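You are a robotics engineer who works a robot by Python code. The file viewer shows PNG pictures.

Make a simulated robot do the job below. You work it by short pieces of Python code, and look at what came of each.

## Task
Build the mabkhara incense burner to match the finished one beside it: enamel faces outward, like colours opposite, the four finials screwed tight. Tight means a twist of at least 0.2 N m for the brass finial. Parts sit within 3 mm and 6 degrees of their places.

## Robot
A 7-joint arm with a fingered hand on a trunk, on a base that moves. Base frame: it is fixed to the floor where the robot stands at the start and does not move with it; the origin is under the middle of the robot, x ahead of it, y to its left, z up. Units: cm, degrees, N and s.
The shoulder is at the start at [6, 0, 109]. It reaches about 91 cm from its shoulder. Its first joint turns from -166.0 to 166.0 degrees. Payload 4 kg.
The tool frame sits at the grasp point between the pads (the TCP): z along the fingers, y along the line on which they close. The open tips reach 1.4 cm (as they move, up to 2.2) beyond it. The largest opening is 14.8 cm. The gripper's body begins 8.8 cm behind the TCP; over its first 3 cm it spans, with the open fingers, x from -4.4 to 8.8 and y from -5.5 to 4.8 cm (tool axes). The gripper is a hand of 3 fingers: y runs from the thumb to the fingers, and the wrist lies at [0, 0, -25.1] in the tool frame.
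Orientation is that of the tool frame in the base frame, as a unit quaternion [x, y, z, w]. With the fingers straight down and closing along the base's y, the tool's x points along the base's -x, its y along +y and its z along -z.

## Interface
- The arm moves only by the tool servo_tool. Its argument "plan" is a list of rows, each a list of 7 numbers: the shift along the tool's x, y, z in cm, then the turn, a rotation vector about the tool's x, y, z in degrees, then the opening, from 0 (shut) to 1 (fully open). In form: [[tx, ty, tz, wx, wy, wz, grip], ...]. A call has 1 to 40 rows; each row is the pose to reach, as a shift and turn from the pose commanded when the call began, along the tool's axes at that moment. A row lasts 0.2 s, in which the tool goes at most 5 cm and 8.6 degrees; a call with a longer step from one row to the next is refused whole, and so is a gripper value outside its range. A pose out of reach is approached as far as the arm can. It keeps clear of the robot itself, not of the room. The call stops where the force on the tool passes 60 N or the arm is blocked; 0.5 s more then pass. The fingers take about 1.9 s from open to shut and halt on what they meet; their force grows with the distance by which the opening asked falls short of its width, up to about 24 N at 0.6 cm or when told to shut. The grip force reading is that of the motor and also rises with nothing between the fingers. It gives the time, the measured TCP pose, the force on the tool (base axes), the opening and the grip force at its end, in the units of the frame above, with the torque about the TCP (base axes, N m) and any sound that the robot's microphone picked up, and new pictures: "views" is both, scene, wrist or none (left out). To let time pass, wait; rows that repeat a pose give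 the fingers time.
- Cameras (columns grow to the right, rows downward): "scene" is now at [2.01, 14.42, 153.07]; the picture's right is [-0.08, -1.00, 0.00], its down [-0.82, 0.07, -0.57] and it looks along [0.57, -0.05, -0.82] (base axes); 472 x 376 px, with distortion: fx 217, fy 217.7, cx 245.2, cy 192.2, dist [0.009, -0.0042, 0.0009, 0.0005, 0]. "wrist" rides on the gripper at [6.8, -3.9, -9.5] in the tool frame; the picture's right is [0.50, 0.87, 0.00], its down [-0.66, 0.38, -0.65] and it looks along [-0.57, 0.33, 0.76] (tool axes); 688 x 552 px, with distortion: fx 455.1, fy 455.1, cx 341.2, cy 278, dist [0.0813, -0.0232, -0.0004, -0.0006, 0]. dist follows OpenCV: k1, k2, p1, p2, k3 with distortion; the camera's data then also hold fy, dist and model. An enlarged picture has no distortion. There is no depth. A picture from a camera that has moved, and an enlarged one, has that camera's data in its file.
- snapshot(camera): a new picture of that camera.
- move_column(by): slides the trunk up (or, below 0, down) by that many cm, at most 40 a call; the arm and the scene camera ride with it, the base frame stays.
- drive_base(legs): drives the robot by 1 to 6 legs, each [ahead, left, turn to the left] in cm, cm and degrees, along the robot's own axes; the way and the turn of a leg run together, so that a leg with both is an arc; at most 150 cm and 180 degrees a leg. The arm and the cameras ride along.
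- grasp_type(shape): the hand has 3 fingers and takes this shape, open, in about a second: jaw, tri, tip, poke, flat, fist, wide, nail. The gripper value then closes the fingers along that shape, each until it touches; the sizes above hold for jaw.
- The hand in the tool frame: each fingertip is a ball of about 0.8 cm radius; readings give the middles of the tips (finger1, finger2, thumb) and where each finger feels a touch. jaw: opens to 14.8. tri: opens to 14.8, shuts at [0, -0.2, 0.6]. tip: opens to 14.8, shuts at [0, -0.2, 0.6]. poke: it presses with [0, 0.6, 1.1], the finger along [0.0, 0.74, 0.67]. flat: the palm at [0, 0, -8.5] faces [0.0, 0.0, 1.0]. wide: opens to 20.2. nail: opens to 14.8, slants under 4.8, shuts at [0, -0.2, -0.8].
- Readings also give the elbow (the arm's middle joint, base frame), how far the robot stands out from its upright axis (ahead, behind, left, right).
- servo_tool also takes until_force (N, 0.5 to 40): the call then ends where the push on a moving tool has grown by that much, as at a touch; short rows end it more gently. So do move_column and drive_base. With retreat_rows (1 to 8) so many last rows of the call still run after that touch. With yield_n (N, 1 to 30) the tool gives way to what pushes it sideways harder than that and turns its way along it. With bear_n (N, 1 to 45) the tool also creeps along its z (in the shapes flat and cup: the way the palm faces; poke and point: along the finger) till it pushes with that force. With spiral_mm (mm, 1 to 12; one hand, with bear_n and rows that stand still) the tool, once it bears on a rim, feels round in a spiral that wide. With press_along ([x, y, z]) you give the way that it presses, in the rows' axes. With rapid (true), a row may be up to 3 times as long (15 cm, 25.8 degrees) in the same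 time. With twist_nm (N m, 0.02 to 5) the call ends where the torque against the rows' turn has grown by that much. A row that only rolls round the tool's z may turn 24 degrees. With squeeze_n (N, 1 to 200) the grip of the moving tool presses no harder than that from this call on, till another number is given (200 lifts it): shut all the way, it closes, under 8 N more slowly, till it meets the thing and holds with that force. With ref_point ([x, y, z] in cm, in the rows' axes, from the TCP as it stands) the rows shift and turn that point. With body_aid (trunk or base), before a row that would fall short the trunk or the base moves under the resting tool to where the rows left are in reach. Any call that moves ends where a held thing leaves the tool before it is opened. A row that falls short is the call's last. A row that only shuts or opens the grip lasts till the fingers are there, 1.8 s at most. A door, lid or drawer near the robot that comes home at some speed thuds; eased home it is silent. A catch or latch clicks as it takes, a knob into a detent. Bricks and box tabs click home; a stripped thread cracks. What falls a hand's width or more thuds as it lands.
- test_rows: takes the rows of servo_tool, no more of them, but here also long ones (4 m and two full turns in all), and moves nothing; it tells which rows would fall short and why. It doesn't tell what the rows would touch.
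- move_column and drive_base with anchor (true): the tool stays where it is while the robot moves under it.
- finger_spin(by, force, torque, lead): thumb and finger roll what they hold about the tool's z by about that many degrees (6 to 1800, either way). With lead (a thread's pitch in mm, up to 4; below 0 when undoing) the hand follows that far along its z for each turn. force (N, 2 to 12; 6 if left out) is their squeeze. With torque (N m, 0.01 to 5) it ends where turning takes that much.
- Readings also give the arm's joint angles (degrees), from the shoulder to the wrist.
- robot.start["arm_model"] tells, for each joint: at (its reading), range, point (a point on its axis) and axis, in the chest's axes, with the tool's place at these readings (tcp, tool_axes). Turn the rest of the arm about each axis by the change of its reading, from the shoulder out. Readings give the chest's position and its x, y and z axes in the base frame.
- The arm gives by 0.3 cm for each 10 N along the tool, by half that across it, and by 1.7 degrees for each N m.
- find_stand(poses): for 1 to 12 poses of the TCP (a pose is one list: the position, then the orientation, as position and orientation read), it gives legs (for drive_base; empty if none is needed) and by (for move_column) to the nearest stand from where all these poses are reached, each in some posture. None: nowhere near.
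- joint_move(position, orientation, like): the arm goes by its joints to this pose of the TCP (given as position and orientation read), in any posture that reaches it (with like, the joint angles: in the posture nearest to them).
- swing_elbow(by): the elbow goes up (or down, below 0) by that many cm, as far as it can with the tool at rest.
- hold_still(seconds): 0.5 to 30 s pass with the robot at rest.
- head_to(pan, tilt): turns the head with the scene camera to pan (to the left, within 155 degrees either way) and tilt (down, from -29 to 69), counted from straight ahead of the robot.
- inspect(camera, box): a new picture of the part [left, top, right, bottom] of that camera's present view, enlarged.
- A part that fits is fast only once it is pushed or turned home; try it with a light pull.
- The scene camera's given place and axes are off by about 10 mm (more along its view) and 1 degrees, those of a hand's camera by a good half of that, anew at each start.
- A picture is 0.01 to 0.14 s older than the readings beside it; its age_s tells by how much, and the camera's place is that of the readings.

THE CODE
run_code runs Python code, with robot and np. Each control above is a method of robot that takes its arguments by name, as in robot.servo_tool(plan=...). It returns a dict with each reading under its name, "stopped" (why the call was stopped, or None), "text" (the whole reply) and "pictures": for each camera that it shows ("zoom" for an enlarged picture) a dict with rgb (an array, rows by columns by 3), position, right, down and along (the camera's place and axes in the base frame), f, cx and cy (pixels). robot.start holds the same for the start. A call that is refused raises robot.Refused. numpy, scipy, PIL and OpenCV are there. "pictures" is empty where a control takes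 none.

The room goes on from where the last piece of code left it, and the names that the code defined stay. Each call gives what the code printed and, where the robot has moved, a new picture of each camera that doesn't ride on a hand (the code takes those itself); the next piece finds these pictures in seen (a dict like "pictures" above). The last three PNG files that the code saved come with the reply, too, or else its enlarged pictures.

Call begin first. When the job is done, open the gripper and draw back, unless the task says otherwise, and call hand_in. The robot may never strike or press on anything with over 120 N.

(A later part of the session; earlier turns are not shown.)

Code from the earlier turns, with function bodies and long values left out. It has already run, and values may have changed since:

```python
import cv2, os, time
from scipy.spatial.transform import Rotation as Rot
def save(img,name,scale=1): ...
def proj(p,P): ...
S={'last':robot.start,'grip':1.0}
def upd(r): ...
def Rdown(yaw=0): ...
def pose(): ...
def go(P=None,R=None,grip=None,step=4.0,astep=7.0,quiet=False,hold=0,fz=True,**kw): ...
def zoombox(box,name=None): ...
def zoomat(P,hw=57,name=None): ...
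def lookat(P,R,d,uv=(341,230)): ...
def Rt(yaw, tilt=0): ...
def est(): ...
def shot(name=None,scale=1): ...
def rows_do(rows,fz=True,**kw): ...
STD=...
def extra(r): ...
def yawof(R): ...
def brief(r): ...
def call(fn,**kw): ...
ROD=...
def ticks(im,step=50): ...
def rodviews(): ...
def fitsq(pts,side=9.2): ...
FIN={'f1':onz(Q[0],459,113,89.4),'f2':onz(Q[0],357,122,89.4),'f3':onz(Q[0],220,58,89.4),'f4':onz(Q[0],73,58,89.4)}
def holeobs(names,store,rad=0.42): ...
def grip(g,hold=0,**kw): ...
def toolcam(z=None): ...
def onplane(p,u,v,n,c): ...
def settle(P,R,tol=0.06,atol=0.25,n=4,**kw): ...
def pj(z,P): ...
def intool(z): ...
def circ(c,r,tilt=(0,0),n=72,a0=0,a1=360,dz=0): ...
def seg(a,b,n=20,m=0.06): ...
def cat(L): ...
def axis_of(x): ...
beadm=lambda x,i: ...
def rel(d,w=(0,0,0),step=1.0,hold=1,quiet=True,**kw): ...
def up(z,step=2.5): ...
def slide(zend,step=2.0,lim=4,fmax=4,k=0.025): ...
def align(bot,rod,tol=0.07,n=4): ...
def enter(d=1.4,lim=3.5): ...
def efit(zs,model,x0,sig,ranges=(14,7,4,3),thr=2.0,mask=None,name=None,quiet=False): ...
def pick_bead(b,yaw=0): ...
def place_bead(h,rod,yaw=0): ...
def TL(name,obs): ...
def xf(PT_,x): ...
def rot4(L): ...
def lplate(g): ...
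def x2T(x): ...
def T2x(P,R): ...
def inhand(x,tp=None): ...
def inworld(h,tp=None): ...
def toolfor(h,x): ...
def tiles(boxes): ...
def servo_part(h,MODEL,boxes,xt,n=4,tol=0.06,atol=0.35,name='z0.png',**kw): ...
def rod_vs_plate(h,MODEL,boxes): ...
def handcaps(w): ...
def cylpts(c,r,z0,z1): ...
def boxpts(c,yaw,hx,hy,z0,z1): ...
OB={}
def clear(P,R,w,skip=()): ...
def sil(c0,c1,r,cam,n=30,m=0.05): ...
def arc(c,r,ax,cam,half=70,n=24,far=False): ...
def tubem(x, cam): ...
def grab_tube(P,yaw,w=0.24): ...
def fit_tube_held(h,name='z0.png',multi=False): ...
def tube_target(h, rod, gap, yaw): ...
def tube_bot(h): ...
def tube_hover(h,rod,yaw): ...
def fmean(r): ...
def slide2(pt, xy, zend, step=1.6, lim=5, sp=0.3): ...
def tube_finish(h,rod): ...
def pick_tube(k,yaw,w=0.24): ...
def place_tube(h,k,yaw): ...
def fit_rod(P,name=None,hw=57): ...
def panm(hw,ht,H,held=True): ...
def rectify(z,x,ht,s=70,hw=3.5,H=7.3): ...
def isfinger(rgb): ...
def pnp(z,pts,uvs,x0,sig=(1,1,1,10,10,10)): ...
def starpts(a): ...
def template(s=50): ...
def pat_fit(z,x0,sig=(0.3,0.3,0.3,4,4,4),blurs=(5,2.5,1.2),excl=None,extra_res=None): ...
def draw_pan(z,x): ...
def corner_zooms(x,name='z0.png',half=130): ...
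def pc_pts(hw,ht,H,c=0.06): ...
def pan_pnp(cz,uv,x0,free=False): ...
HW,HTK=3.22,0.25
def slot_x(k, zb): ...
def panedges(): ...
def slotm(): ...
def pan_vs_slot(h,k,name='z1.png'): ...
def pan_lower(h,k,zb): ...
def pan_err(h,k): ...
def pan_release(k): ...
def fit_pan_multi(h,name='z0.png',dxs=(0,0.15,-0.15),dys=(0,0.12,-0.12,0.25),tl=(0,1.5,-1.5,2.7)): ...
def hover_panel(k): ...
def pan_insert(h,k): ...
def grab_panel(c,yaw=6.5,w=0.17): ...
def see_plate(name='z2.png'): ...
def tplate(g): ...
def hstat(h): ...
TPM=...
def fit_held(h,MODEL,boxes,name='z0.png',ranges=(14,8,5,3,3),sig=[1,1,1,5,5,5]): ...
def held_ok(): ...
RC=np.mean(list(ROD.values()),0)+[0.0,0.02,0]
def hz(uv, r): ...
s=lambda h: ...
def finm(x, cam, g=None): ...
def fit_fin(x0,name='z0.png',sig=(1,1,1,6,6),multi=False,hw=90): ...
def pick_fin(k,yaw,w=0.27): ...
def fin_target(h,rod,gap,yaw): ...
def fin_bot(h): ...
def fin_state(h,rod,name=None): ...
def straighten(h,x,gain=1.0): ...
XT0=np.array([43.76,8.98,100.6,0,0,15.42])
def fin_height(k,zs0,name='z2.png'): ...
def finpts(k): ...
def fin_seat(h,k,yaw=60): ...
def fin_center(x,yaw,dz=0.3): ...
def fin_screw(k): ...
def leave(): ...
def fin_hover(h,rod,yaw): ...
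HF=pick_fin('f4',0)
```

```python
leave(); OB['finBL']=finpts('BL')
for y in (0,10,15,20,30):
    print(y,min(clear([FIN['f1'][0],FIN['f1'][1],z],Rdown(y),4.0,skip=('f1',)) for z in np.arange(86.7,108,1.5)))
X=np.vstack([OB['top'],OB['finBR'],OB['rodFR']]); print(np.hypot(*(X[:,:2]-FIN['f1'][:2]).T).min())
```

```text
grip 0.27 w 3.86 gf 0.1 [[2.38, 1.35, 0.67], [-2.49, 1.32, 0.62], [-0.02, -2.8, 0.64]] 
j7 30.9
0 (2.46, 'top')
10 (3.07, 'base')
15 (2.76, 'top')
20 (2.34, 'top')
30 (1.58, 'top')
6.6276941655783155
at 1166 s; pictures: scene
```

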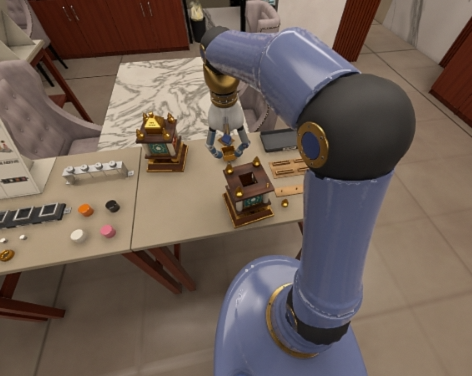

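```python
P=FIN['f1']; R=Rdown(10)
go([P[0],P[1]-1,111],R,grip=0.27,quiet=True,hold=1); settle([P[0],P[1],108],R,tol=0.2,n=2)
r=go([P[0],P[1],94],R,step=0.5,until_force=4)
if not r['stopped']:
    HF=pick_fin('f1',10)
    if HF is not None:
        r=rel([0,-1.5,0]); r=go([pose()[0][0],pose()[0][1],108],None,step=1.5)
        ok=fin_seat(HF,'FR'); print(ok); os.remove('z0.png')
```

```text
settle 1 err [-0.04  0.06  0.05] [-0.23  0.04 -0.15]
t1176 pos [42.58 -4.61 93.99] yaw 10.3 tilt [-0.09  0.06] F [0.2, -0.1, -0.2] T [0.01, 0.0, 0.04] w 3.8 gf 0.0 
fin [42.75 -4.87 86.6   0.    0.  ] score 154 inl 0.94
clear (3.32, 'base')
settle 1 err [0.19 0.04 0.03] [ 0.05 -0.35  0.11]
settle 1 err [-0.07  0.03  0.05] [0.06 0.13 0.09]
grip 0 w 2.05 gf 7.2 [[1.58, 0.75, 0.59], [-1.69, 1.0, 0.64], [0.01, -1.6, 0.58]] touch: [[1.09, 0.72, 0.67], [-1.2, 0.71, 0.59], [0.04, -1.05, 0.61]]
t1185 pos [42.82 -4.97 92.3 ] yaw 9.8 tilt [0.15 0.06] F [-0.39, 0.01, -0.19] T [-0.02, 0.05, 0.01] w 2.03 gf 9.7 touch: [[1.08, 0.68, 0.54], [-1.22, 0.71, 0.61], [-0.06, -1.12, 0.57]]
fin [42.8  -4.83 92.27 -0.37  0.2 ] score 97 inl 0.91
[-0.01  0.14  0.03]
t1189 pos [ 42.79  -6.42 107.93] yaw 9.8 tilt [0.13 0.1 ] F [1.0, 0.5, -1.3] T [-0.02, 0.02, 0.0] w 2.03 gf 9.8 touch: [[1.13, 0.66, 0.48], [-1.28, 0.68, 0.6], [0.04, -1.13, 0.59]]
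fin [ 40.57   3.48 105.76  -8.62   0.97] score 35 inl 0.70
fin [ 40.35   3.13 106.51  -2.16  -0.57] score 35 inl 0.69
rod [40.43  3.35] d [-0.07 -0.  ] q 1.00
  e [-0.06 -0.29  2.88]
rod [40.5   3.51] d [-0.    0.15] q 1.00
  e [-0.04 -0.09  2.84]
rod [40.54  3.34] d [ 0.04 -0.02] q 0.93
  e [-0.03  0.02  2.89]
fin [ 40.53   3.35 103.62  -3.9    0.13] score 24 inl 0.44
   bottom vs rod top [ 0.02 -0.12  0.01] F [ 0.02 -1.1   1.13] T [-0.02, -0.03, -0.05]
fin [ 40.64   3.67 102.71  -0.09   1.96] score 37 inl 0.66
   bottom vs rod top [ 0.08  0.31 -0.91] F [-0.29 -0.88 -0.43] T [-0.03, 0.0, 0.0]
fin [ 40.54   3.8  102.51  -3.93   1.22] score 34 inl 0.57
   bottom vs rod top [ 0.01  0.34 -1.11] F [-0.19 -0.37  1.25] T [-0.04, 0.04, 0.02]
True
at 1206 s; pictures: scene, z1.png, z2.png
```

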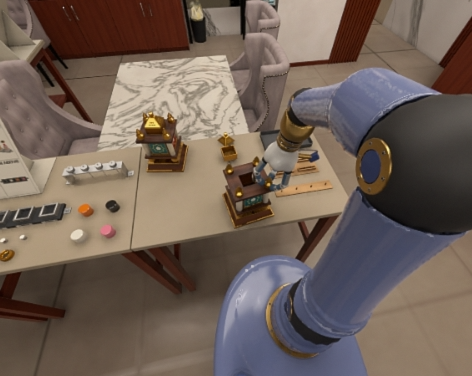

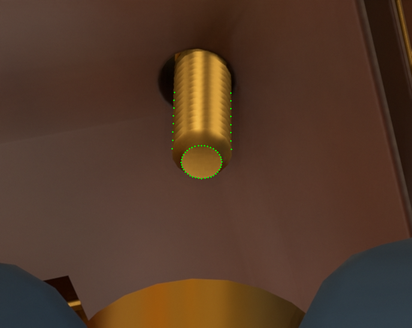

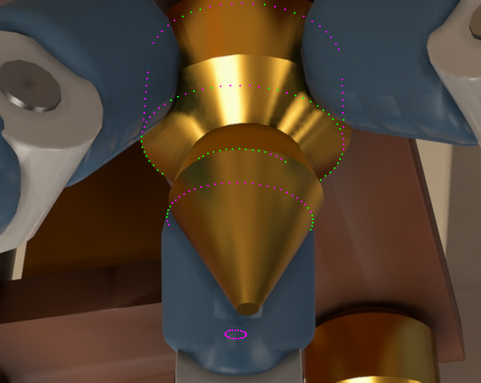

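```python
brief(upd(robot.hold_still(seconds=1))); est()
rod=ROD['FR']; z=zoomat([rod[0],rod[1],103.3],110); best=[]
for dz in (102.6,102.9,103.2):
  for tx in (0,5,-5,10):
    for ty in (0,5,-5):
        u=Rot.from_rotvec(np.radians([tx,ty,0])).apply([0,0,1]); c=np.array([rod[0],rod[1],101.6])+u*(dz-101.6)
        x=efit(z,lambda x,i:finm(x,z['position']),list(c)+[tx,ty],(1,1,1,6,6),ranges=(20,10,6,4,3),mask=isfinger,quiet=True)
        best.append((np.all(S['ims'][0]==[0,255,0],axis=-1).sum()/5*S['inl'],x,S['ims'][0]))
best.sort(key=lambda a:-a[0])
for b_ in best[:4]: print(b_[0],b_[1])
save(best[0][2],'z2.png'); _=shot('w.png')
sc=robot.snapshot(camera='scene')['pictures']['scene']; u,v=proj(sc,[42,7,100])[0]
save(robot.inspect(camera='scene',box=[int(u-42),int(v-36),int(u+42),int(v+32)])['pictures']['zoom']['rgb'],'s.png',1.5)
```

```text
t1206 pos [ 40.6    3.07 103.18] yaw 60.4 tilt [ 1.05 11.64] F [-0.49, -0.47, 1.4] T [-0.02, 0.02, 0.02] w 2.02 gf 10.2 touch: [[1.23, 0.58, 0.61], [-1.29, 0.75, 0.74], [0.03, -1.06, 0.61]]
104.61818181818181 [ 40.51   3.19 102.78   5.77  -0.85]
104.61818181818181 [ 40.51   3.19 102.78   5.77  -0.85]
104.61818181818181 [ 40.51   3.19 102.78   5.77  -0.85]
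104.61818181818181 [ 40.51   3.19 102.78   5.77  -0.85]
at 1207 s; pictures: scene, z2.png, w.png, s.png
```

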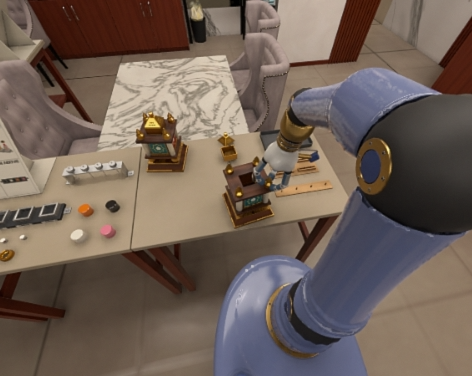

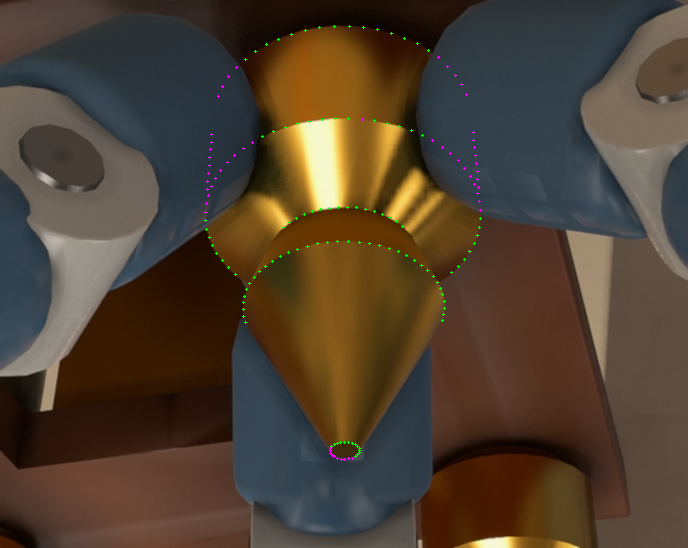

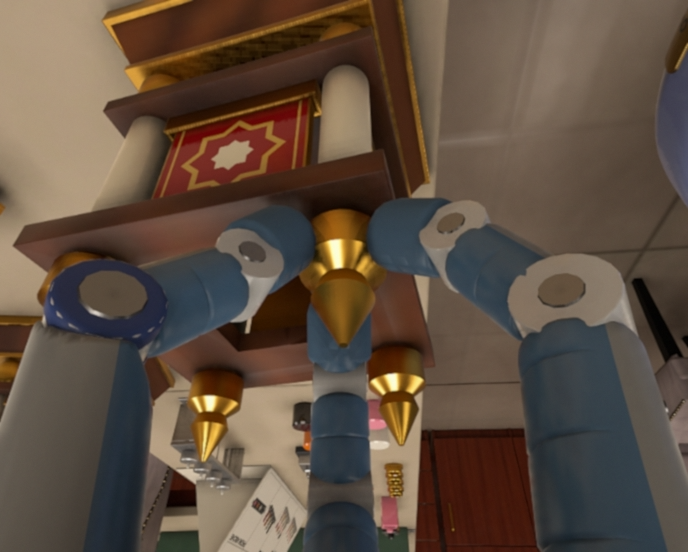

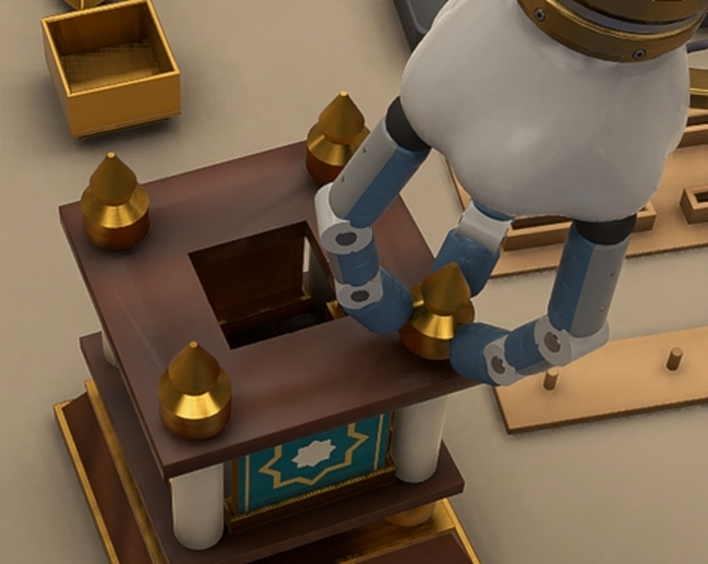

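```python
x=np.array(list(best[0][1])+[0]); HF=inhand(x)
rel([0,0,0.12])
p,R=pose(); b_=np.array([rod[0],rod[1],101.7]); dR=Rot.from_rotvec(-np.radians([x[3],x[4],0]))
r=go(b_+dR.apply(p-b_),dR*R,hold=2,astep=0.7)
HF,x,e=fin_state(HF,rod,'z2.png')
if S['score']>85 and np.hypot(*x[3:5])<3:
    r=rel([0,0,-0.5],step=0.05,until_force=2.5,hold=3,quiet=False)
    upd(robot.hold_still(seconds=0.6)); est()
    HF,x,e=fin_state(HF,rod,'z2.png')
```

```text
t1209 pos [ 40.58   3.25 103.29] yaw 59.9 tilt [0.16 5.98] F [0.45, -0.19, -0.55] T [0.02, 0.01, -0.01] w 1.99 gf 10.4 touch: [[1.11, 0.64, 0.46], [-1.15, 0.57, 0.63], [-0.04, -1.09, 0.62]]
fin [ 40.48   3.37 102.83   0.11  -0.34] score 93 inl 0.94
   bottom vs rod top [-0.01  0.02 -0.79] F [ 0.45 -0.19 -0.55] T [0.02, 0.01, -0.01]
t1211 pos [ 40.65   3.33 103.1 ] yaw 59.8 tilt [0.18 6.08] F [-0.1, -0.6, 2.1] T [0.01, -0.01, 0.0] w 2.0 gf 10.0 touch: [[1.07, 0.73, 0.58], [-1.26, 0.78, 0.72], [0.02, -1.08, 0.65]] | stopped in row 6: the force on the tool changed by as much as was asked; the commanded pose now lies on the row's line, as far along as the tool got
fin [ 40.55   3.45 102.64  -0.18  -0.  ] score 101 inl 0.98
   bottom vs rod top [ 0.04  0.09 -0.98] F [-0.08 -0.37  1.33] T [0.02, 0.02, 0.02]
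at 1212 s; pictures: scene, z2.png
```

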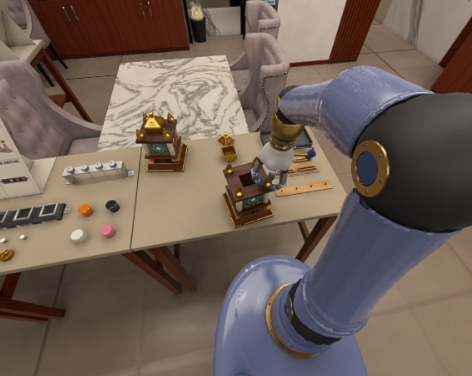

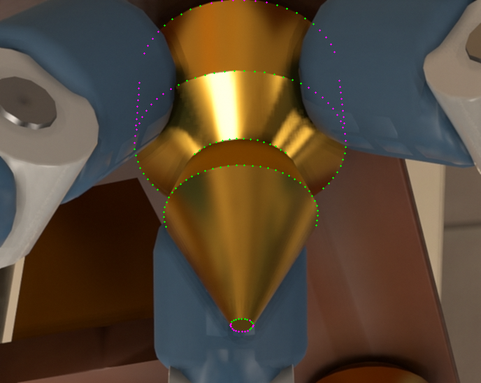

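```python
S['x']=x.copy()
grip(0.26,hold=2); go([x[0],x[1],x[2]+0.35],Rdown(60),astep=2,hold=2)
r=fin_screw('FR')
```

```text
grip 0.26 w 3.79 gf 0.2 [[2.39, 1.36, 0.67], [-2.25, 1.4, 0.51], [-0.03, -2.72, 0.61]] 
t1214 pos [ 40.6    3.38 103.11] yaw 59.9 tilt [0.02 0.13] F [0.22, 0.02, -0.11] T [-0.01, -0.01, 0.0] w 3.79 gf 0.1 
grip 0.24 w 3.52 gf 0.3 [[2.23, 1.24, 0.57], [-2.07, 1.22, 0.62], [0.02, -2.61, 0.56]] 
fin [ 40.59   3.37 102.69   0.     0.  ] score 149 inl 0.97
settle 2 err [-0.2   0.08 -0.15] [ 0.17 -0.08 -0.  ]
fin [ 40.49   3.39 102.67   0.     0.  ] score 143 inl 0.95
in tool [ 0.01 -0.11  0.17]
t1267 pos [ 40.55   3.41 102.59] yaw -120.7 tilt [ 0.25 -0.17] F [-0.11, -0.04, -0.25] T [0.0, -0.01, 0.01] w 2.94 gf 0.1 fingers rolled: 900.0 | strokes: 6
plate d [ 0.09  0.16  0.07 -0.09] q 0.80 fin d [0.04 0.1 ] z 102.45 q 0.96 gap 0.18
[ 0.03 -0.04  0.14]
fin [ 40.54   3.45 102.45   0.     0.  ] score 141 inl 0.94
settle 2 err [-0.05  0.09  0.03] [-0.16  0.25 -0.1 ]
fin [ 40.45   3.56 102.44   0.     0.  ] score 142 inl 0.97
in tool [ 0.   -0.04  0.28]
t1314 pos [ 40.5    3.47 102.29] yaw 175.3 tilt [-0.41 -0.08] F [-0.05, 0.21, 0.0] T [0.0, 0.04, 0.02] w 2.82 gf 0.0 fingers rolled: 614.0 | strokes: 6 | stopped: the twist at the wrist rose to the torque asked for
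plate d [ 0.09  0.19  0.07 -0.36] q 0.82 fin d [0.04 0.13] z 102.29 q 0.94 gap 0.02
[ 0.04 -0.02 -0.01]
at 1314 s; pictures: scene, z2.png
```

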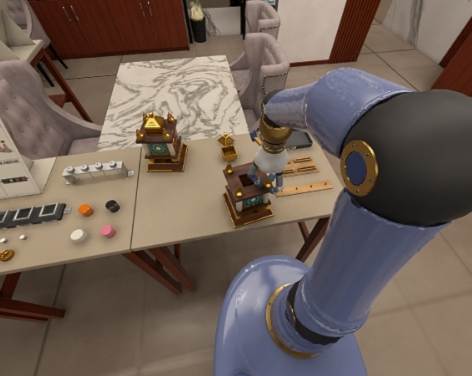

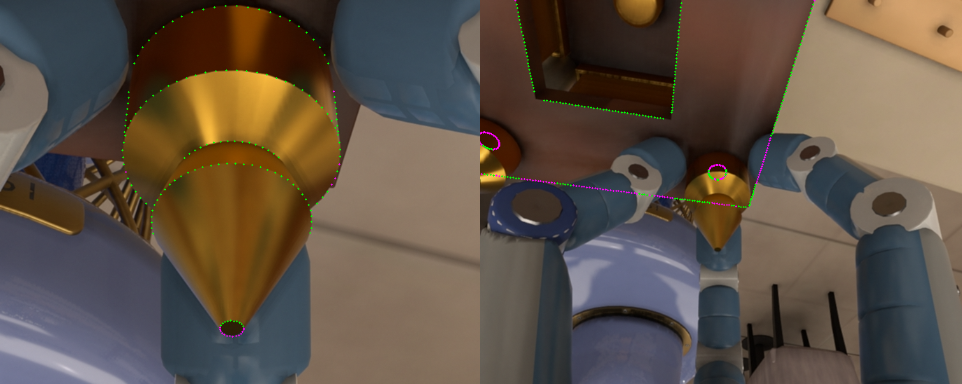

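```python
def tz(n=4):
    v=[upd(robot.hold_still(seconds=0.5))['torque'][2] for i in range(n)]; return float(np.mean(v))
def tighten(k,target=0.30,yaw=0,maxturn=70,sq=22):
    rod=ROD[k]; R=Rdown(yaw)
    go([rod[0],rod[1]+0.05,106],R,grip=0.27,quiet=True,hold=1,step=2); go([rod[0],rod[1]+0.05,103.5],R,quiet=True,hold=1,step=1,until_force=4)
    x=fit_fin([rod[0],rod[1]+0.05,102.25,0,0],hw=100,name=None,sig=(1,1,0.1,0,0),multi=True)
    if S['score']<90: return None
    settle(np.array([x[0],x[1],102.38])-R.apply([0,0.1,0]),R,tol=0.08,n=3)
    grip(0,hold=10,squeeze_n=sq); brief(S['last'])
    f=fmean(S['last'])
    if np.hypot(*f[:2])>1.5: rel([0.025*f[0],0.025*f[1],0],hold=2); brief(S['last'])
    x=fit_fin(x,hw=100,name=None,sig=(1,1,0.1,0,0)); ref=[float(v) for v in inhand(x)[0]]; ref[2]=0.0
    t0=tz(3); a=0; log=[]; t=0
    while a<maxturn:
        st=3.0 if t<target-0.1 else 1.5
        r=rows_do([[0,0,0,0,0,st/2,0],[0,0,0,0,0,st,0],[0,0,0,0,0,st,0],[0,0,0,0,0,st,0]],ref_point=ref); a+=st
        t=r['torque'][2]; f=fmean(r)
        if t>target-0.05: t=(t+2*tz(2))/3
        print('  a %.1f yaw %.1f Tz %.3f F'%(a,yawof(pose()[1]),t),f,'gf',r['grip_force'],[l for l in r['text'].split('\n') if 'sound' in l.lower() or 'crack' in l.lower() or 'click' in l.lower()],r['stopped'] or '')
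        if t>=target or r['stopped']: break
        if np.hypot(*f[:2])>2.5: rel([0.02*f[0],0.02*f[1],0],hold=0)
    print('zero',t0,'held',tz(4)); 
    return a
leave(); OB['finFR']=finpts('FR')
go([ROD['FR'][0],ROD['FR'][1],109],Rdown(0),quiet=True)
a=tighten('FR',maxturn=30)
x=fin_height('FR',102.25)
```

```text
grip 0.27 w 3.77 gf 0.0 [[2.41, 1.42, 0.55], [-2.4, 1.37, 0.66], [0.01, -2.8, 0.63]] 
j7 100.3
fin [ 40.48   3.35 102.21   0.     0.  ] score 158 inl 0.96
settle 2 err [ 0.05  0.16 -0.08] [-0.27 -0.4  -0.12]
grip 0 w 1.92 gf 21.9 [[1.46, 0.93, 0.62], [-1.59, 0.85, 0.6], [-0.03, -1.64, 0.6]] touch: [[1.08, 0.76, 0.67], [-1.12, 0.69, 0.62], [-0.02, -1.1, 0.64]]
t1333 pos [ 40.48   3.27 102.31] yaw -0.1 tilt [ 0.31 -0.36] F [-0.16, -0.82, -0.1] T [-0.01, 0.03, 0.02] w 1.92 gf 21.9 touch: [[1.08, 0.76, 0.67], [-1.12, 0.69, 0.62], [-0.02, -1.1, 0.64]]
fin [ 40.46   3.36 102.29   0.     0.  ] score 105 inl 0.94
  a 3.0 yaw -2.9 Tz 0.060 F [ 0.01 -1.09  0.12] gf 21.3 [] 
  a 6.0 yaw -6.0 Tz 0.150 F [ 2.14 -1.1   0.14] gf 21.8 [] 
  a 9.0 yaw -8.7 Tz 0.170 F [ 2.55 -0.76 -0.7 ] gf 22.4 [] 
  a 12.0 yaw -11.6 Tz 0.220 F [-1.41 -0.39 -0.93] gf 21.9 [] 
  a 13.5 yaw -13.2 Tz 0.220 F [-1.99 -0.39 -0.7 ] gf 21.9 [] 
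  a 15.0 yaw -14.5 Tz 0.200 F [-1.45 -0.28 -2.22] gf 21.6 [] 
  a 16.5 yaw -16.2 Tz 0.220 F [-1.85 -0.12 -3.75] gf 21.7 [] 
  a 18.0 yaw -17.3 Tz 0.220 F [-1.45 -0.05 -3.87] gf 21.3 [] 
  a 19.5 yaw -18.8 Tz 0.240 F [-1.65 -0.27 -1.52] gf 22.4 [] 
  a 21.0 yaw -20.3 Tz 0.250 F [-1.21 -0.44 -3.25] gf 21.3 [] 
  a 22.5 yaw -21.9 Tz 0.250 F [-2.98  0.04 -3.31] gf 22.2 [] 
  a 24.0 yaw -23.8 Tz 0.250 F [-0.71 -3.18 -3.93] gf 22.0 [] 
  a 25.5 yaw -24.8 Tz 0.240 F [-0.6  -0.25 -0.68] gf 22.4 [] 
  a 27.0 yaw -26.7 Tz 0.240 F [ 0.69  0.22 -3.06] gf 21.6 [] 
  a 28.5 yaw -28.1 Tz 0.250 F [ 1.21 -0.55 -0.83] gf 21.9 [] 
  a 30.0 yaw -29.7 Tz 0.267 F [ 1.71  1.77 -1.36] gf 22.2 [] 
zero 0.016666666666666666 held 0.2625
plate d [ 0.11  0.07 -0.09  0.41] q 0.63 fin d [0.01 0.02] z 102.16 q 0.95 gap 0.06
at 1355 s; pictures: scene, z2.png
```

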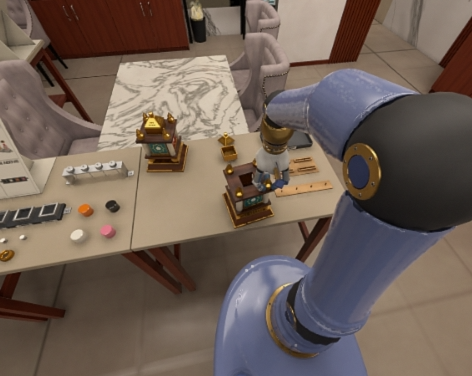

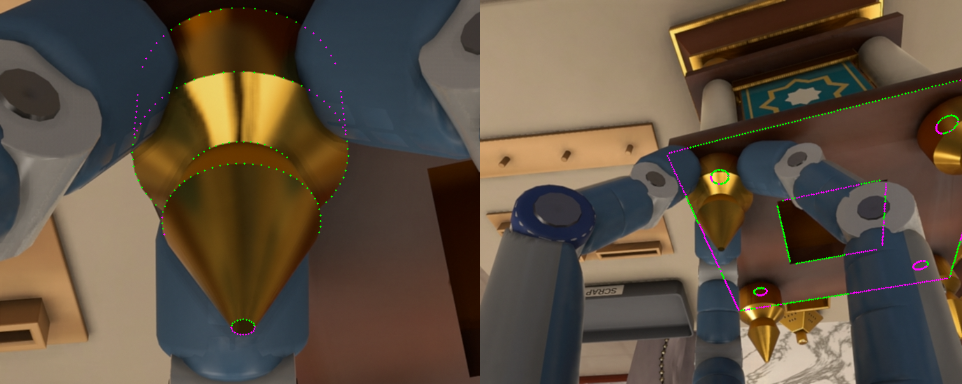

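```python
def twist(x,target=0.31,maxturn=40,t=0.0):
    x=fit_fin(list(x[:3])+[0,0],hw=100,name=None,sig=(1,1,0.1,0,0)); ref=[float(v) for v in inhand(x)[0]]; ref[2]=0.0
    a=0; out=[]
    while a<maxturn:
        st=4.0 if t<target-0.08 else 2.5
        r=rows_do([[0,0,0,0,0,st/2,0],[0,0,0,0,0,st,0],[0,0,0,0,0,st,0],[0,0,0,0,0,st,0]],ref_point=ref); a+=st
        t=r['torque'][2]; f=fmean(r)
        if t>target-0.04: t=(t+3*tz(3))/4
        out.append('%.0f:%.2f'%(a,t))
        ex=[l for l in r['text'].split('\n') if not l.startswith(STD+('touch',))]
        if ex: print(ex)
        if t>=target or r['stopped']: break
        if np.hypot(*f[:2])>2.5 or abs(f[2])>3: rel([0.015*f[0],0.015*f[1],0.015*f[2]],hold=0)
    h=tz(6); print(' '.join(out),'| held %.3f'%h,'F',fmean(S['last']),extra(S['last']),S['last']['fingertips'])
    return h
TQ={}
TQ['FR']=twist(x,t=0.26,maxturn=30)
grip(0.27,hold=2); print('zero',tz(6))
x=fin_height('FR',102.25)
```

```text
fin [ 40.51   3.37 102.16   0.     0.  ] score 98 inl 0.93
2:0.27 5:0.25 8:0.28 10:0.30 12:0.31 | held 0.282 F [-0.97  0.48 -0.64] touch: [[1.15, 0.65, 0.59], [-1.18, 0.61, 0.6], [0.1, -1.05, 0.58]] [[1.62, 0.92, 0.59], [-1.64, 0.97, 0.55], [-0.03, -1.64, 0.6]]
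grip 0.27 w 4.12 gf 0.0 [[2.51, 1.42, 0.53], [-2.42, 1.21, 0.57], [-0.04, -2.82, 0.53]] 
zero -0.003333333333333334
plate d [ 0.08  0.09  0.01 -0.26] q 0.76 fin d [0.03 0.04] z 102.23 q 0.93 gap 0.01
at 1373 s; pictures: scene, z2.png
```

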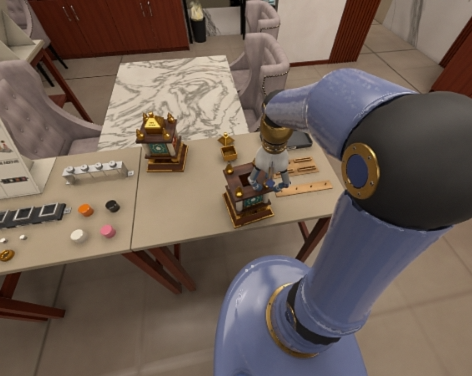

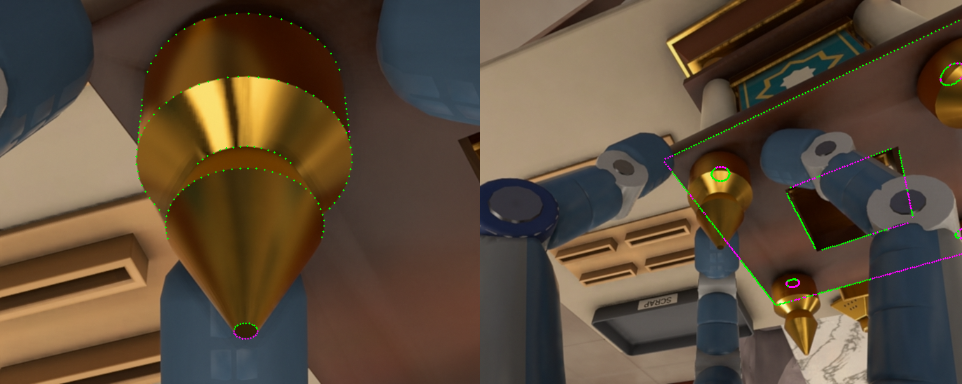

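```python
def tighten(k,yaw=10,sq=22,target=0.31):
    rod=ROD[k]; R=Rdown(yaw)
    rel([0,0,4],step=1); up(109)
    go([rod[0],rod[1]+0.05,109],R,grip=0.27,quiet=True,hold=1); go([rod[0],rod[1]+0.05,106.8],R,quiet=True,hold=1,step=2); settle([rod[0],rod[1]+0.05,106.5],R,tol=0.15,n=2)
    r=go([rod[0],rod[1]+0.05,103.5],R,quiet=True,hold=1,step=0.5,until_force=4)
    if r['stopped']: brief(r); return None
    x=fit_fin([rod[0],rod[1]+0.05,102.25,0,0],hw=100,name=None,sig=(1,1,0.1,0,0),multi=True)
    if S['score']<90: return None
    settle(np.array([x[0],x[1],102.42])-R.apply([0,0.1,0]),R,tol=0.08,n=3)
    z0=tz(4)
    grip(0,hold=10,squeeze_n=sq); f=fmean(S['last'])
    if np.hypot(*f[:2])>1.5: rel([0.02*f[0],0.02*f[1],0],hold=2)
    h=twist(x,target,maxturn=80)
    grip(0.27,hold=2); z1=tz(4); print('zero',z0,z1)
    fin_height(k,102.25); TQ[k]=h-(z0+z1)/2; return TQ[k]
print(tighten('BL'))
```

```text
settle 1 err [ 0.11 -0.03  0.11] [-0.03 -0.23 -0.24]
fin [ 47.04  14.61 102.24   0.     0.  ] score 154 inl 0.94
settle 2 err [ 0.06 -0.04  0.09] [-0.08 -0.09  0.26]
grip 0 w 2.16 gf 21.2 [[1.77, 0.85, 0.54], [-1.67, 0.92, 0.5], [-0.01, -1.38, 0.56]] touch: [[1.31, 0.9, 0.47], [-1.22, 0.71, 0.54], [-0.15, -0.81, 0.54]]
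fin [ 46.9   14.7  102.23   0.     0.  ] score 94 inl 0.95
['stopped in row 4: the held thing left the tool; the commanded pose is now the measured one']
4:0.10 8:0.19 12:0.24 14:0.19 18:0.24 21:0.21 25:0.14 29:0.20 33:0.21 37:0.23 40:0.22 44:0.22 48:0.22 52:0.11 56:0.02 60:0.01 64:0.02 68:0.04 72:-0.02 | held 0.008 F [-7.19 -1.96  7.37]  [[0.56, -0.19, 0.47], [-0.48, -0.3, 0.46], [0.02, -0.97, 0.66]]
grip 0.27 w 4.03 gf 0.0 [[2.39, 1.38, 0.63], [-2.39, 1.37, 0.58], [-0.02, -2.81, 0.57]] 
zero -0.0024999999999999988 -0.0075
plate d [ 0.07 -0.   -0.03 -0.79] q 0.79 fin d [ 0.1  -0.09] z 102.19 q 0.93 gap 0.02
0.01333333333333333
at 1422 s; pictures: scene, z2.png
```

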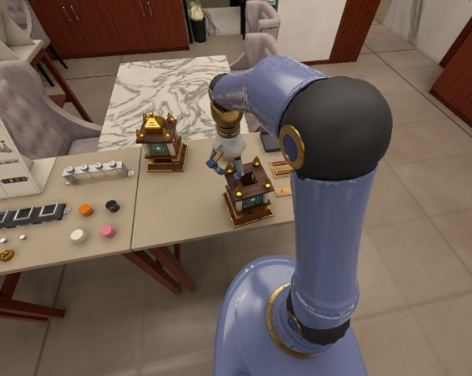

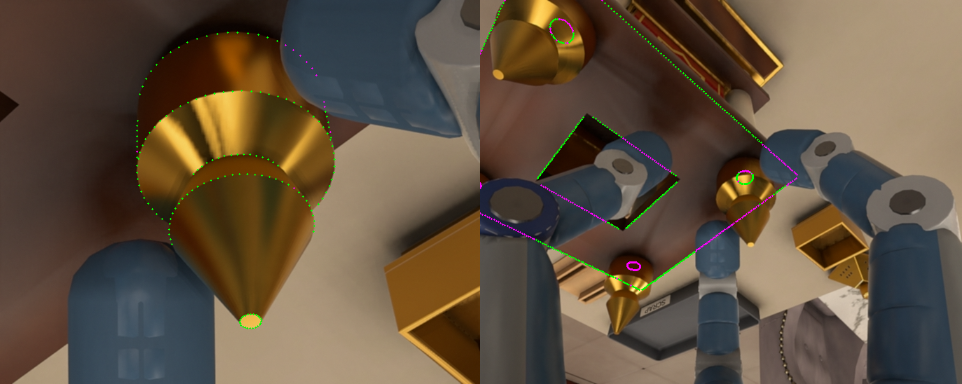

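```python
print(pose()[0]); grip(0.35,hold=1)
r=rel([0,0,4],step=0.5,until_force=4,quiet=False); up(111)
def survey(name='z1.png'):
    R=Rt(-14.7,-12); go([40,9,112],Rdown(-14.7),grip=0.8,quiet=True); go(lookat([RC[0],RC[1],97],R,33,uv=(341,215)),R,hold=3,quiet=True)
    z=zoomat([RC[0],RC[1],97],170)
    x=efit(z,lambda x,_:xf(TPM,x),XT0,[.5,.5,.15,0,0,3],ranges=(10,6,4,3),mask=isfinger); im=S['ims'][0]
    P,R=x2T(slot_x(0,92.4)); cv2.polylines(im,[np.round(pj(z,R.apply([[-HTK,q[0],q[1]-3.5] for q in starpts(2.32)])+P)).astype(np.int32)],True,(0,255,255),1)
    save(im,name); return x
x=survey()
```

```text
[ 45.69  13.99 103.17]
grip 0.35 w 5.13 gf 0.0 [[2.84, 1.75, 0.61], [-2.91, 1.72, 0.57], [0.01, -3.33, 0.6]] 
t1425 pos [ 46.07  14.23 106.88] yaw -61.3 tilt [-0.24 -0.12] F [0.2, 1.2, 0.8] T [0.0, 0.0, 0.01] w 5.15 gf 0.0 
fit [43.86, 9.148, 100.615, 0.0, 0.0, 14.669] n 687 inl 0.86 med 0.13
at 1429 s; pictures: scene, z1.png
```

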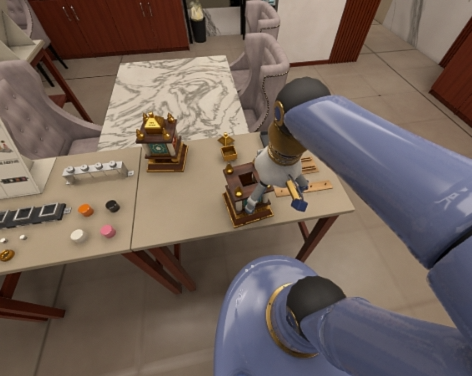

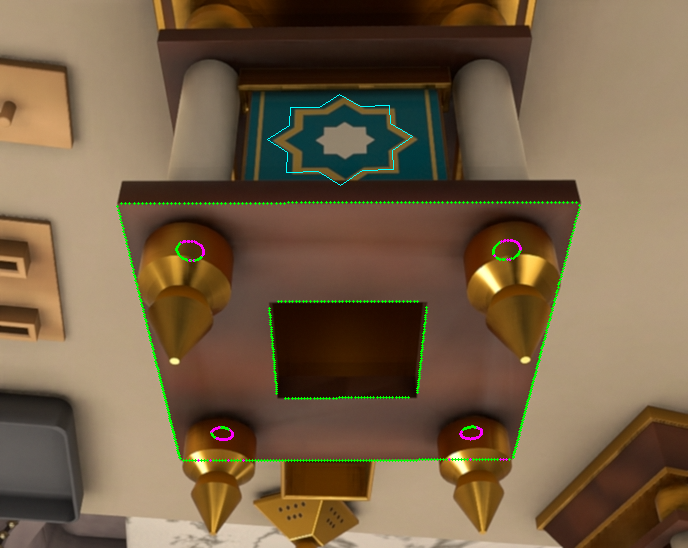

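```python
XT0=np.array([43.83,9.08,100.6,0,0,14.7])
for k,(a,b_) in {'FR':(-1,-1),'FL':(-1,1),'BR':(1,-1),'BL':(1,1)}.items():
    ROD[k][:2]=(XT0[:3]+Rot.from_euler('z',XT0[5],degrees=True).apply([4.61*a,4.61*b_,0]))[:2]
def twist(x,target=0.31,maxturn=60):
    a=0; out=[]; t=0; h=inhand(x); ok=True
    while a<maxturn:
        z=zoombox([240,190,440,350]); xx=efit(z,lambda x,i:finm(x,z['position']),list(inworld(h)[:3])+[0,0],(1,1,0.2,0,0),ranges=(20,10,6,4,3),mask=isfinger,quiet=True)
        if S['inl']>0.8: h=inhand(list(xx)+[0])
        else: print('poor fit'); ok=False; break
        o=h[0]
        if np.hypot(o[0],o[1])>0.45 or abs(o[2])>0.45: print('off centre',o); ok=False; break
        d=0.5*np.array([o[0],o[1]-0.03,o[2]-0.12]); d[np.abs(d)<0.04]=0
        st=4.0 if t<target-0.06 else 2.5
        r=rows_do([list(d/2)+[0,0,st/2,0]]+[list(d)+[0,0,st,0]]*3); a+=st
        t=r['torque'][2]; f=fmean(r)
        if t>target-0.04: t=(t+3*tz(3))/4
        print('  %.0f: T %.2f'%(a,t),'F',f,'fin',o,'thumb',r['fingertips'][2][:2],'gf',r['grip_force'])
        ex=[l for l in r['text'].split('\n') if not l.startswith(STD+('touch',))]
        if ex: print(ex)
        if t>=target or r['stopped']: break
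        if np.hypot(*f[:2])>7: ok=False; break
    hh=tz(6); print('held %.3f'%hh,'F',fmean(S['last']),extra(S['last']))
    return hh
def tighten(k,yaw=10,sq=20,target=0.30,lift=True):
    rod=ROD[k]; R=Rdown(yaw)
    if lift: rel([0,0,4],step=1); up(109)
    go([rod[0],rod[1],109.5],R,grip=0.27,quiet=True,hold=3); go([rod[0],rod[1],106.8],R,quiet=True,hold=1,step=2); settle([rod[0],rod[1],106.5],R,tol=0.15,n=2)
    r=go([rod[0],rod[1],103.5],R,quiet=True,hold=1,step=0.5,until_force=4)
    if r['stopped']: brief(r); return None
    x=fit_fin([rod[0],rod[1],102.25,0,0],hw=100,name=None,sig=(1,1,0.1,0,0),multi=True)
    if S['score']<90: return None
    settle(np.array([x[0],x[1],102.36]),R,tol=0.08,n=3)
    for i in range(3):
        x=fit_fin(x,hw=100,name=None,sig=(1,1,0.2,0,0)); o=inhand(x)[0]
        if np.hypot(o[0],o[1])<0.1: break
        rel(pose()[1].apply([0.8*o[0],0.8*o[1],0]))
    z0=tz(4)
    grip(0,hold=10,squeeze_n=sq)
    h=twist(x,target)
    grip(0.27,hold=2); z1=tz(4); print('zero',z0,z1)
    fin_height(k,102.25); TQ[k]=h-(z0+z1)/2; return TQ[k]
go([40,9,112],Rdown(-14.7),quiet=True)
print(tighten('BL',lift=False))
```

```text
settle 1 err [ 0.13 -0.08 -0.11] [-0.07 -0.07 -0.07]
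fin [ 47.1   14.75 102.29   0.     0.  ] score 155 inl 0.96
settle 2 err [ 0.   -0.15 -0.01] [-0.13 -0.09 -0.02]
fin [ 47.12  14.61 102.22   0.     0.  ] score 138 inl 0.95
grip 0 w 2.18 gf 20.1 [[1.44, 0.91, 0.47], [-1.65, 0.9, 0.58], [0.05, -1.69, 0.49]] touch: [[1.07, 0.6, 0.54], [-1.12, 0.72, 0.49], [-0.09, -1.23, 0.56]]
  4: T 0.00 F [ 0.2  -0.08  0.43] fin [ 0.01 -0.01  0.04] thumb [0.05, -1.69] gf 13.7
  8: T 0.07 F [ 1.76  0.26 -0.1 ] fin [ 0.04 -0.01  0.03] thumb [0.05, -1.69] gf 20.0
  12: T 0.16 F [ 2.77  1.5  -0.08] fin [ 0.05 -0.02  0.05] thumb [0.05, -1.69] gf 20.0
  16: T 0.25 F [2.96 1.11 0.42] fin [0.05 0.01 0.04] thumb [0.05, -1.69] gf 19.9
  18: T 0.27 F [ 1.47 -0.79  0.32] fin [0.05 0.02 0.05] thumb [0.05, -1.69] gf 20.0
  21: T 0.23 F [-0.65  3.24 -0.1 ] fin [ 0.01 -0.01  0.08] thumb [0.05, -1.69] gf 20.2
  25: T 0.27 F [-0.87  1.53  0.09] fin [ 0.01 -0.    0.08] thumb [0.05, -1.69] gf 20.1
  28: T 0.27 F [-0.84  2.03  0.06] fin [ 0.01 -0.02  0.09] thumb [0.05, -1.69] gf 20.2
  30: T 0.28 F [-0.68  2.3  -0.09] fin [ 0.02 -0.02  0.1 ] thumb [0.05, -1.69] gf 20.3
  32: T 0.29 F [-0.1   2.85 -0.05] fin [ 0.02 -0.02  0.08] thumb [0.05, -1.69] gf 20.1
  35: T 0.31 F [-0.77  0.77 -1.2 ] fin [ 0.03 -0.02  0.1 ] thumb [0.05, -1.69] gf 19.9
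held 0.300 F [-0.84 -0.19 -2.01] touch: [[1.07, 0.68, 0.47], [-1.04, 0.63, 0.71], [-0.02, -1.38, 0.5]]
grip 0.27 w 4.07 gf 0.1 [[2.39, 1.42, 0.67], [-2.53, 1.46, 0.59], [0.0, -2.73, 0.57]] 
zero 0.02 -0.015
plate d [ 0.06  0.08 -0.   -0.01] q 0.85 fin d [-0.01  0.08] z 102.23 q 0.98 gap 0.03
0.2975
at 1469 s; pictures: scene, z2.png
```

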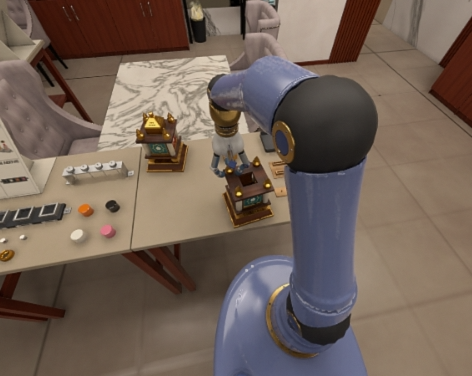

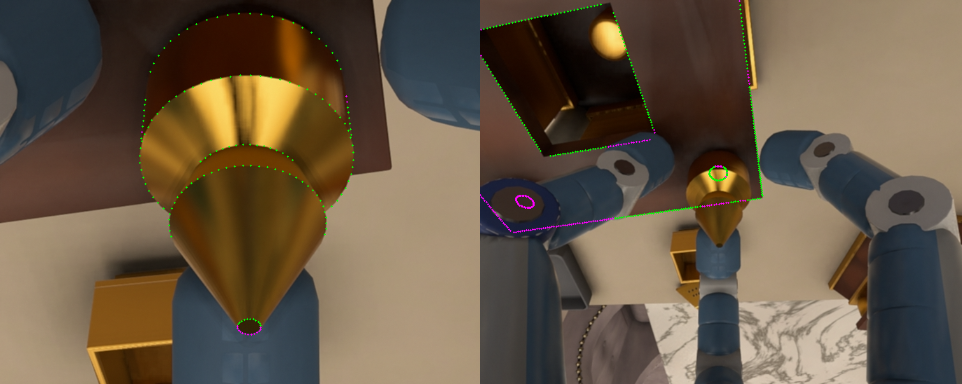

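```python
q=tighten('FL'); print(q)
if q and q>0.25: print(tighten('BR'))
print(TQ)
```

```text
settle 1 err [-0.06 -0.09 -0.04] [-0.12  0.02 -0.07]
fin [ 38.14  12.38 102.27   0.     0.  ] score 158 inl 0.96
settle 2 err [-0.02 -0.03 -0.  ] [-0.29  0.03 -0.2 ]
fin [ 38.25  12.43 102.22   0.     0.  ] score 144 inl 0.95
fin [ 38.15  12.38 102.21   0.     0.  ] score 135 inl 0.93
grip 0 w 2.1 gf 13.6 [[1.54, 0.92, 0.54], [-1.59, 0.93, 0.46], [-0.02, -1.68, 0.64]] touch: [[1.11, 0.58, 0.6], [-1.04, 0.71, 0.54], [-0.16, -1.18, 0.62]]
  4: T 0.01 F [-0.01 -0.97  0.55] fin [-0.04  0.03  0.09] thumb [0.06, -1.65] gf 13.6
  8: T 0.12 F [ 0.35 -0.79 -0.04] fin [-0.01  0.06  0.08] thumb [0.0, -1.61] gf 19.9
  12: T 0.11 F [ 1.8  -1.29  0.  ] fin [0.01 0.09 0.06] thumb [0.0, -1.61] gf 20.0
  16: T 0.13 F [ 0.89 -2.46 -0.13] fin [-0.02  0.09  0.07] thumb [0.0, -1.61] gf 19.9
  20: T 0.10 F [-0.34 -3.21  0.28] fin [-0.03  0.09  0.06] thumb [0.0, -1.61] gf 20.4
  24: T 0.13 F [ 0.64 -3.51  0.12] fin [-0.03  0.09  0.06] thumb [0.0, -1.61] gf 19.9
  28: T 0.13 F [-0.18 -3.5   0.32] fin [-0.03  0.09  0.05] thumb [0.0, -1.61] gf 20.1
  32: T 0.19 F [-0.18 -3.61  0.71] fin [-0.04  0.09  0.04] thumb [0.0, -1.61] gf 19.5
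  36: T 0.17 F [-0.1  -1.23 -0.5 ] fin [-0.04  0.09  0.04] thumb [0.0, -1.61] gf 20.0
  40: T 0.17 F [-0.6  -2.52 -0.01] fin [-0.04  0.11  0.07] thumb [0.0, -1.61] gf 20.1
  44: T 0.18 F [-0.12 -2.97  0.41] fin [-0.04  0.1   0.07] thumb [0.0, -1.61] gf 20.3
  48: T 0.19 F [-0.16 -3.5  -0.21] fin [-0.05  0.09  0.07] thumb [0.0, -1.61] gf 19.7
  52: T 0.21 F [-0.6  -3.28 -0.14] fin [-0.05  0.09  0.07] thumb [0.0, -1.61] gf 20.6
  56: T 0.22 F [-2.78 -2.64 -0.1 ] fin [-0.04  0.1   0.06] thumb [0.0, -1.61] gf 19.4
  60: T 0.23 F [-3.47 -2.9   0.12] fin [-0.04  0.09  0.06] thumb [0.0, -1.61] gf 19.6
held 0.242 F [-3.19 -3.06 -0.32] touch: [[1.07, 0.73, 0.47], [-1.11, 0.88, 0.46], [-0.08, -1.12, 0.49]]
grip 0.27 w 4.11 gf 0.0 [[2.38, 1.33, 0.65], [-2.45, 1.38, 0.62], [-0.02, -2.74, 0.54]] 
zero -0.015 -0.005
plate d [0.12 0.16 0.06 0.12] q 0.65 fin d [0.06 0.15] z 102.26 q 0.95 gap 0.00
0.25166666666666665
settle 1 err [-0.01 -0.07  0.07] [-0.24  0.14 -0.06]
fin [ 49.31   5.73 102.27   0.     0.  ] score 155 inl 0.93
settle 2 err [-0.01 -0.   -0.05] [-0.23  0.14 -0.09]
fin [ 49.39   5.85 102.34   0.     0.  ] score 145 inl 0.96
fin [ 49.48   5.84 102.22   0.     0.  ] score 140 inl 0.96
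grip 0 w 2.2 gf 20.1 [[1.46, 0.93, 0.55], [-1.6, 0.92, 0.57], [-0.01, -1.73, 0.5]] touch: [[1.08, 0.55, 0.56], [-1.15, 0.79, 0.55], [-0.18, -1.14, 0.46]]
  4: T -0.02 F [ 1.95  0.46 -2.03] fin [-0.04  0.01 -0.09] thumb [-0.01, -1.73] gf 19.9
  8: T 0.04 F [ 3.33  1.59 -5.23] fin [-0.01 -0.01 -0.07] thumb [-0.01, -1.73] gf 19.8
  12: T 0.12 F [ 2.57  2.17 -5.16] fin [ 0.    0.02 -0.05] thumb [-0.01, -1.73] gf 19.7
  16: T 0.13 F [ 1.9   2.28 -7.11] fin [ 0.02  0.04 -0.03] thumb [-0.01, -1.73] gf 20.4
  20: T 0.14 F [ 1.64  0.81 -7.93] fin [ 0.    0.03 -0.01] thumb [-0.01, -1.73] gf 19.8
  24: T 0.15 F [ 1.53  2.18 -9.04] fin [-0.01  0.02  0.01] thumb [-0.01, -1.73] gf 20.1
  28: T 0.17 F [  1.29   1.98 -11.59] fin [-0.02  0.03  0.03] thumb [-0.01, -1.73] gf 20.5
  32: T 0.14 F [  1.74   2.47 -11.05] fin [-0.02  0.03  0.06] thumb [-0.01, -1.73] gf 19.6
  36: T 0.15 F [  1.28   2.17 -11.57] fin [-0.02  0.02  0.07] thumb [-0.01, -1.73] gf 20.0
  40: T 0.14 F [  1.15   2.58 -11.29] fin [-0.01  0.01  0.08] thumb [-0.01, -1.73] gf 20.0
  44: T 0.11 F [ -1.74   0.59 -12.06] fin [-0.02  0.02  0.09] thumb [-0.01, -1.73] gf 19.9
  48: T 0.22 F [  0.67   0.26 -10.15] fin [-0.01 -0.01  0.1 ] thumb [-0.01, -1.73] gf 19.9
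  52: T 0.20 F [ 2.06  0.44 -8.74] fin [-0.01 -0.01  0.09] thumb [-0.01, -1.73] gf 20.1
  56: T 0.24 F [  1.57   3.23 -10.16] fin [-0.01 -0.    0.08] thumb [-0.01, -1.73] gf 20.1
  58: T 0.24 F [ 0.89  0.55 -9.07] fin [0.   0.01 0.11] thumb [-0.01, -1.73] gf 20.3
  61: T 0.26 F [ 1.4   1.33 -8.85] fin [-0.   -0.02  0.11] thumb [-0.01, -1.73] gf 19.3
held 0.233 F [ 1.23  1.53 -8.22] touch: [[1.1, 0.65, 0.55], [-1.08, 0.67, 0.58], [0.03, -1.17, 0.53]]
grip 0.27 w 4.02 gf 0.1 [[2.35, 1.47, 0.58], [-2.5, 1.4, 0.63], [-0.04, -2.86, 0.64]] 
zero 0.0024999999999999996 -0.004999999999999999
plate d [-0.02  0.01  0.02 -0.38] q 0.80 fin d [-0.09 -0.02] z 102.25 q 0.97 gap 0.02
0.2345833333333333
{'FR': 0.2816666666666667, 'BL': 0.2975, 'FL': 0.25166666666666665, 'BR': 0.2345833333333333}
at 1546 s; pictures: scene, z2.png
```

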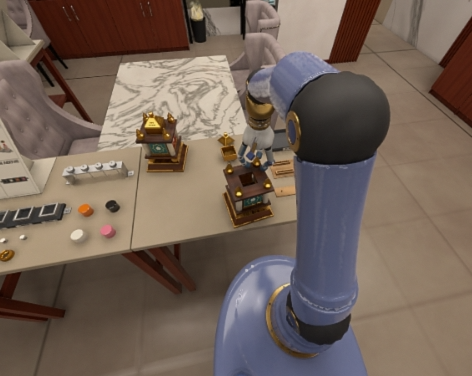

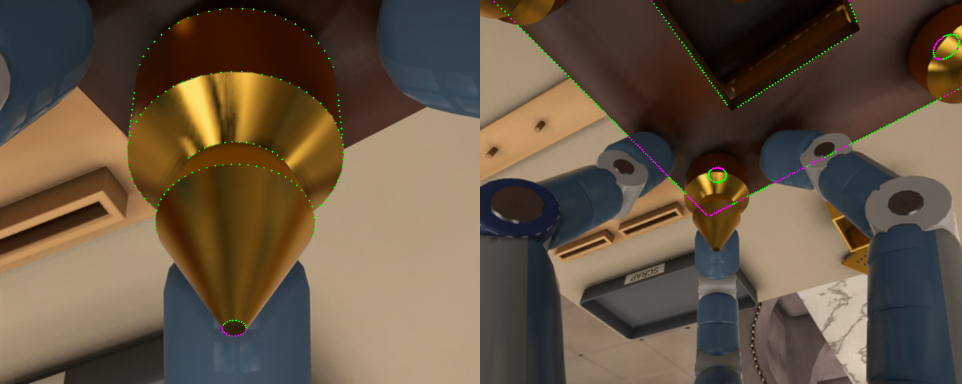

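```python
import inspect as _i
def twist(x,target=0.31,maxturn=50):
    a=0; t=0; h=inhand(x); out=[]; f=np.zeros(3)
    while a<maxturn:
        z=zoombox([240,190,440,350]); xx=efit(z,lambda x,i:finm(x,z['position']),list(inworld(h)[:3])+[0,0],(1,1,0.2,0,0),ranges=(20,10,6,4,3),mask=isfinger,quiet=True)
        if S['inl']>0.8: h=inhand(list(xx)+[0])
        else: print('poor fit'); break
        o=h[0]
        if np.hypot(o[0],o[1])>0.4 or abs(o[2])>0.45: print('off centre',o); break
        d=0.5*np.array([o[0],o[1]-0.03,0]); d[np.abs(d)<0.04]=0
        st=4.0 if t<target-0.06 else 2.5
        r=rows_do([list(d/2)+[0,0,st/2,0]]+[list(d)+[0,0,st,0]]*3); a+=st
        t=r['torque'][2]; f=fmean(r)
        if t>target-0.04: t=(t+3*tz(3))/4
        out.append('%.0f:%.2f'%(a,t))
        ex=[l for l in r['text'].split('\n') if not l.startswith(STD+('touch',))]
        if ex: print(ex)
        if t>=target or r['stopped']: break
        if np.linalg.norm(f)>8: print('force',f); break
    hh=tz(6); print(' '.join(out),'| held %.3f'%hh,'F',fmean(S['last']),extra(S['last']))
    return hh
go(None,Rdown(10),quiet=True)
print(tighten('BR')); print(tighten('FL')); print(TQ)
```

```text
BIG RES (array([-0.17,  0.03,  0.59]), array([ 0.01, -0.14, -0.82])) 
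settle 1 err [ 0.08  0.   -0.03] [ 0.08 -0.02  0.01]
fin [ 49.45   5.69 102.28   0.     0.  ] score 156 inl 0.95
settle 2 err [-0.04 -0.04 -0.07] [ 0.22 -0.3   0.04]
fin [ 49.34   5.78 102.22   0.     0.  ] score 137 inl 0.96
fin [ 49.33   5.77 102.22   0.     0.  ] score 142 inl 0.97
fin [ 49.33   5.74 102.22   0.     0.  ] score 143 inl 0.95
grip 0 w 2.15 gf 20.0 [[1.49, 0.89, 0.51], [-1.55, 0.9, 0.51], [-0.02, -1.65, 0.46]] touch: [[1.08, 0.71, 0.47], [-1.05, 0.66, 0.46], [-0.06, -1.13, 0.5]]
4:0.10 8:0.16 12:0.26 14:0.21 18:0.26 21:0.27 24:0.26 26:0.28 28:0.28 31:0.30 34:0.32 | held 0.315 F [ 0.52 -0.29  0.56] touch: [[1.1, 0.77, 0.53], [-1.26, 0.6, 0.49], [0.12, -1.2, 0.54]]
grip 0.27 w 4.04 gf 0.0 [[2.35, 1.39, 0.61], [-2.34, 1.43, 0.57], [0.01, -2.8, 0.65]] 
zero 0.0025 0.0
plate d [-0.02 -0.01  0.04 -0.48] q 0.82 fin d [-0.1  -0.06] z 102.26 q 0.96 gap 0.02
0.31375000000000003
settle 1 err [ 0.09  0.08 -0.12] [-0.33 -0.21 -0.25]
fin [ 38.27  12.4  102.19   0.     0.  ] score 160 inl 0.97
settle 2 err [-0.02  0.05 -0.08] [ 0.11 -0.3  -0.25]
fin [ 38.19  12.43 102.15   0.     0.  ] score 134 inl 0.94
grip 0 w 2.01 gf 14.3 [[1.59, 0.95, 0.58], [-1.47, 0.91, 0.48], [-0.03, -1.69, 0.67]] touch: [[1.11, 0.73, 0.58], [-1.17, 0.6, 0.47], [0.03, -1.21, 0.59]]
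4:0.09 8:0.21 12:0.28 14:0.30 17:0.32 | held 0.295 F [ 0.48 -0.6   0.26] touch: [[1.07, 0.69, 0.64], [-1.21, 0.61, 0.52], [0.13, -1.24, 0.59]]
grip 0.27 w 4.07 gf 0.1 [[2.42, 1.37, 0.63], [-2.39, 1.39, 0.59], [0.01, -2.82, 0.6]] 
zero 0.0 0.015
plate d [ 0.06 -0.06 -0.08 -0.62] q 0.81 fin d [ 0.01 -0.02] z 102.15 q 0.99 gap 0.03
0.2875
{'FR': 0.2816666666666667, 'BL': 0.2975, 'FL': 0.2875, 'BR': 0.31375000000000003}
at 1624 s; pictures: scene, z2.png
```

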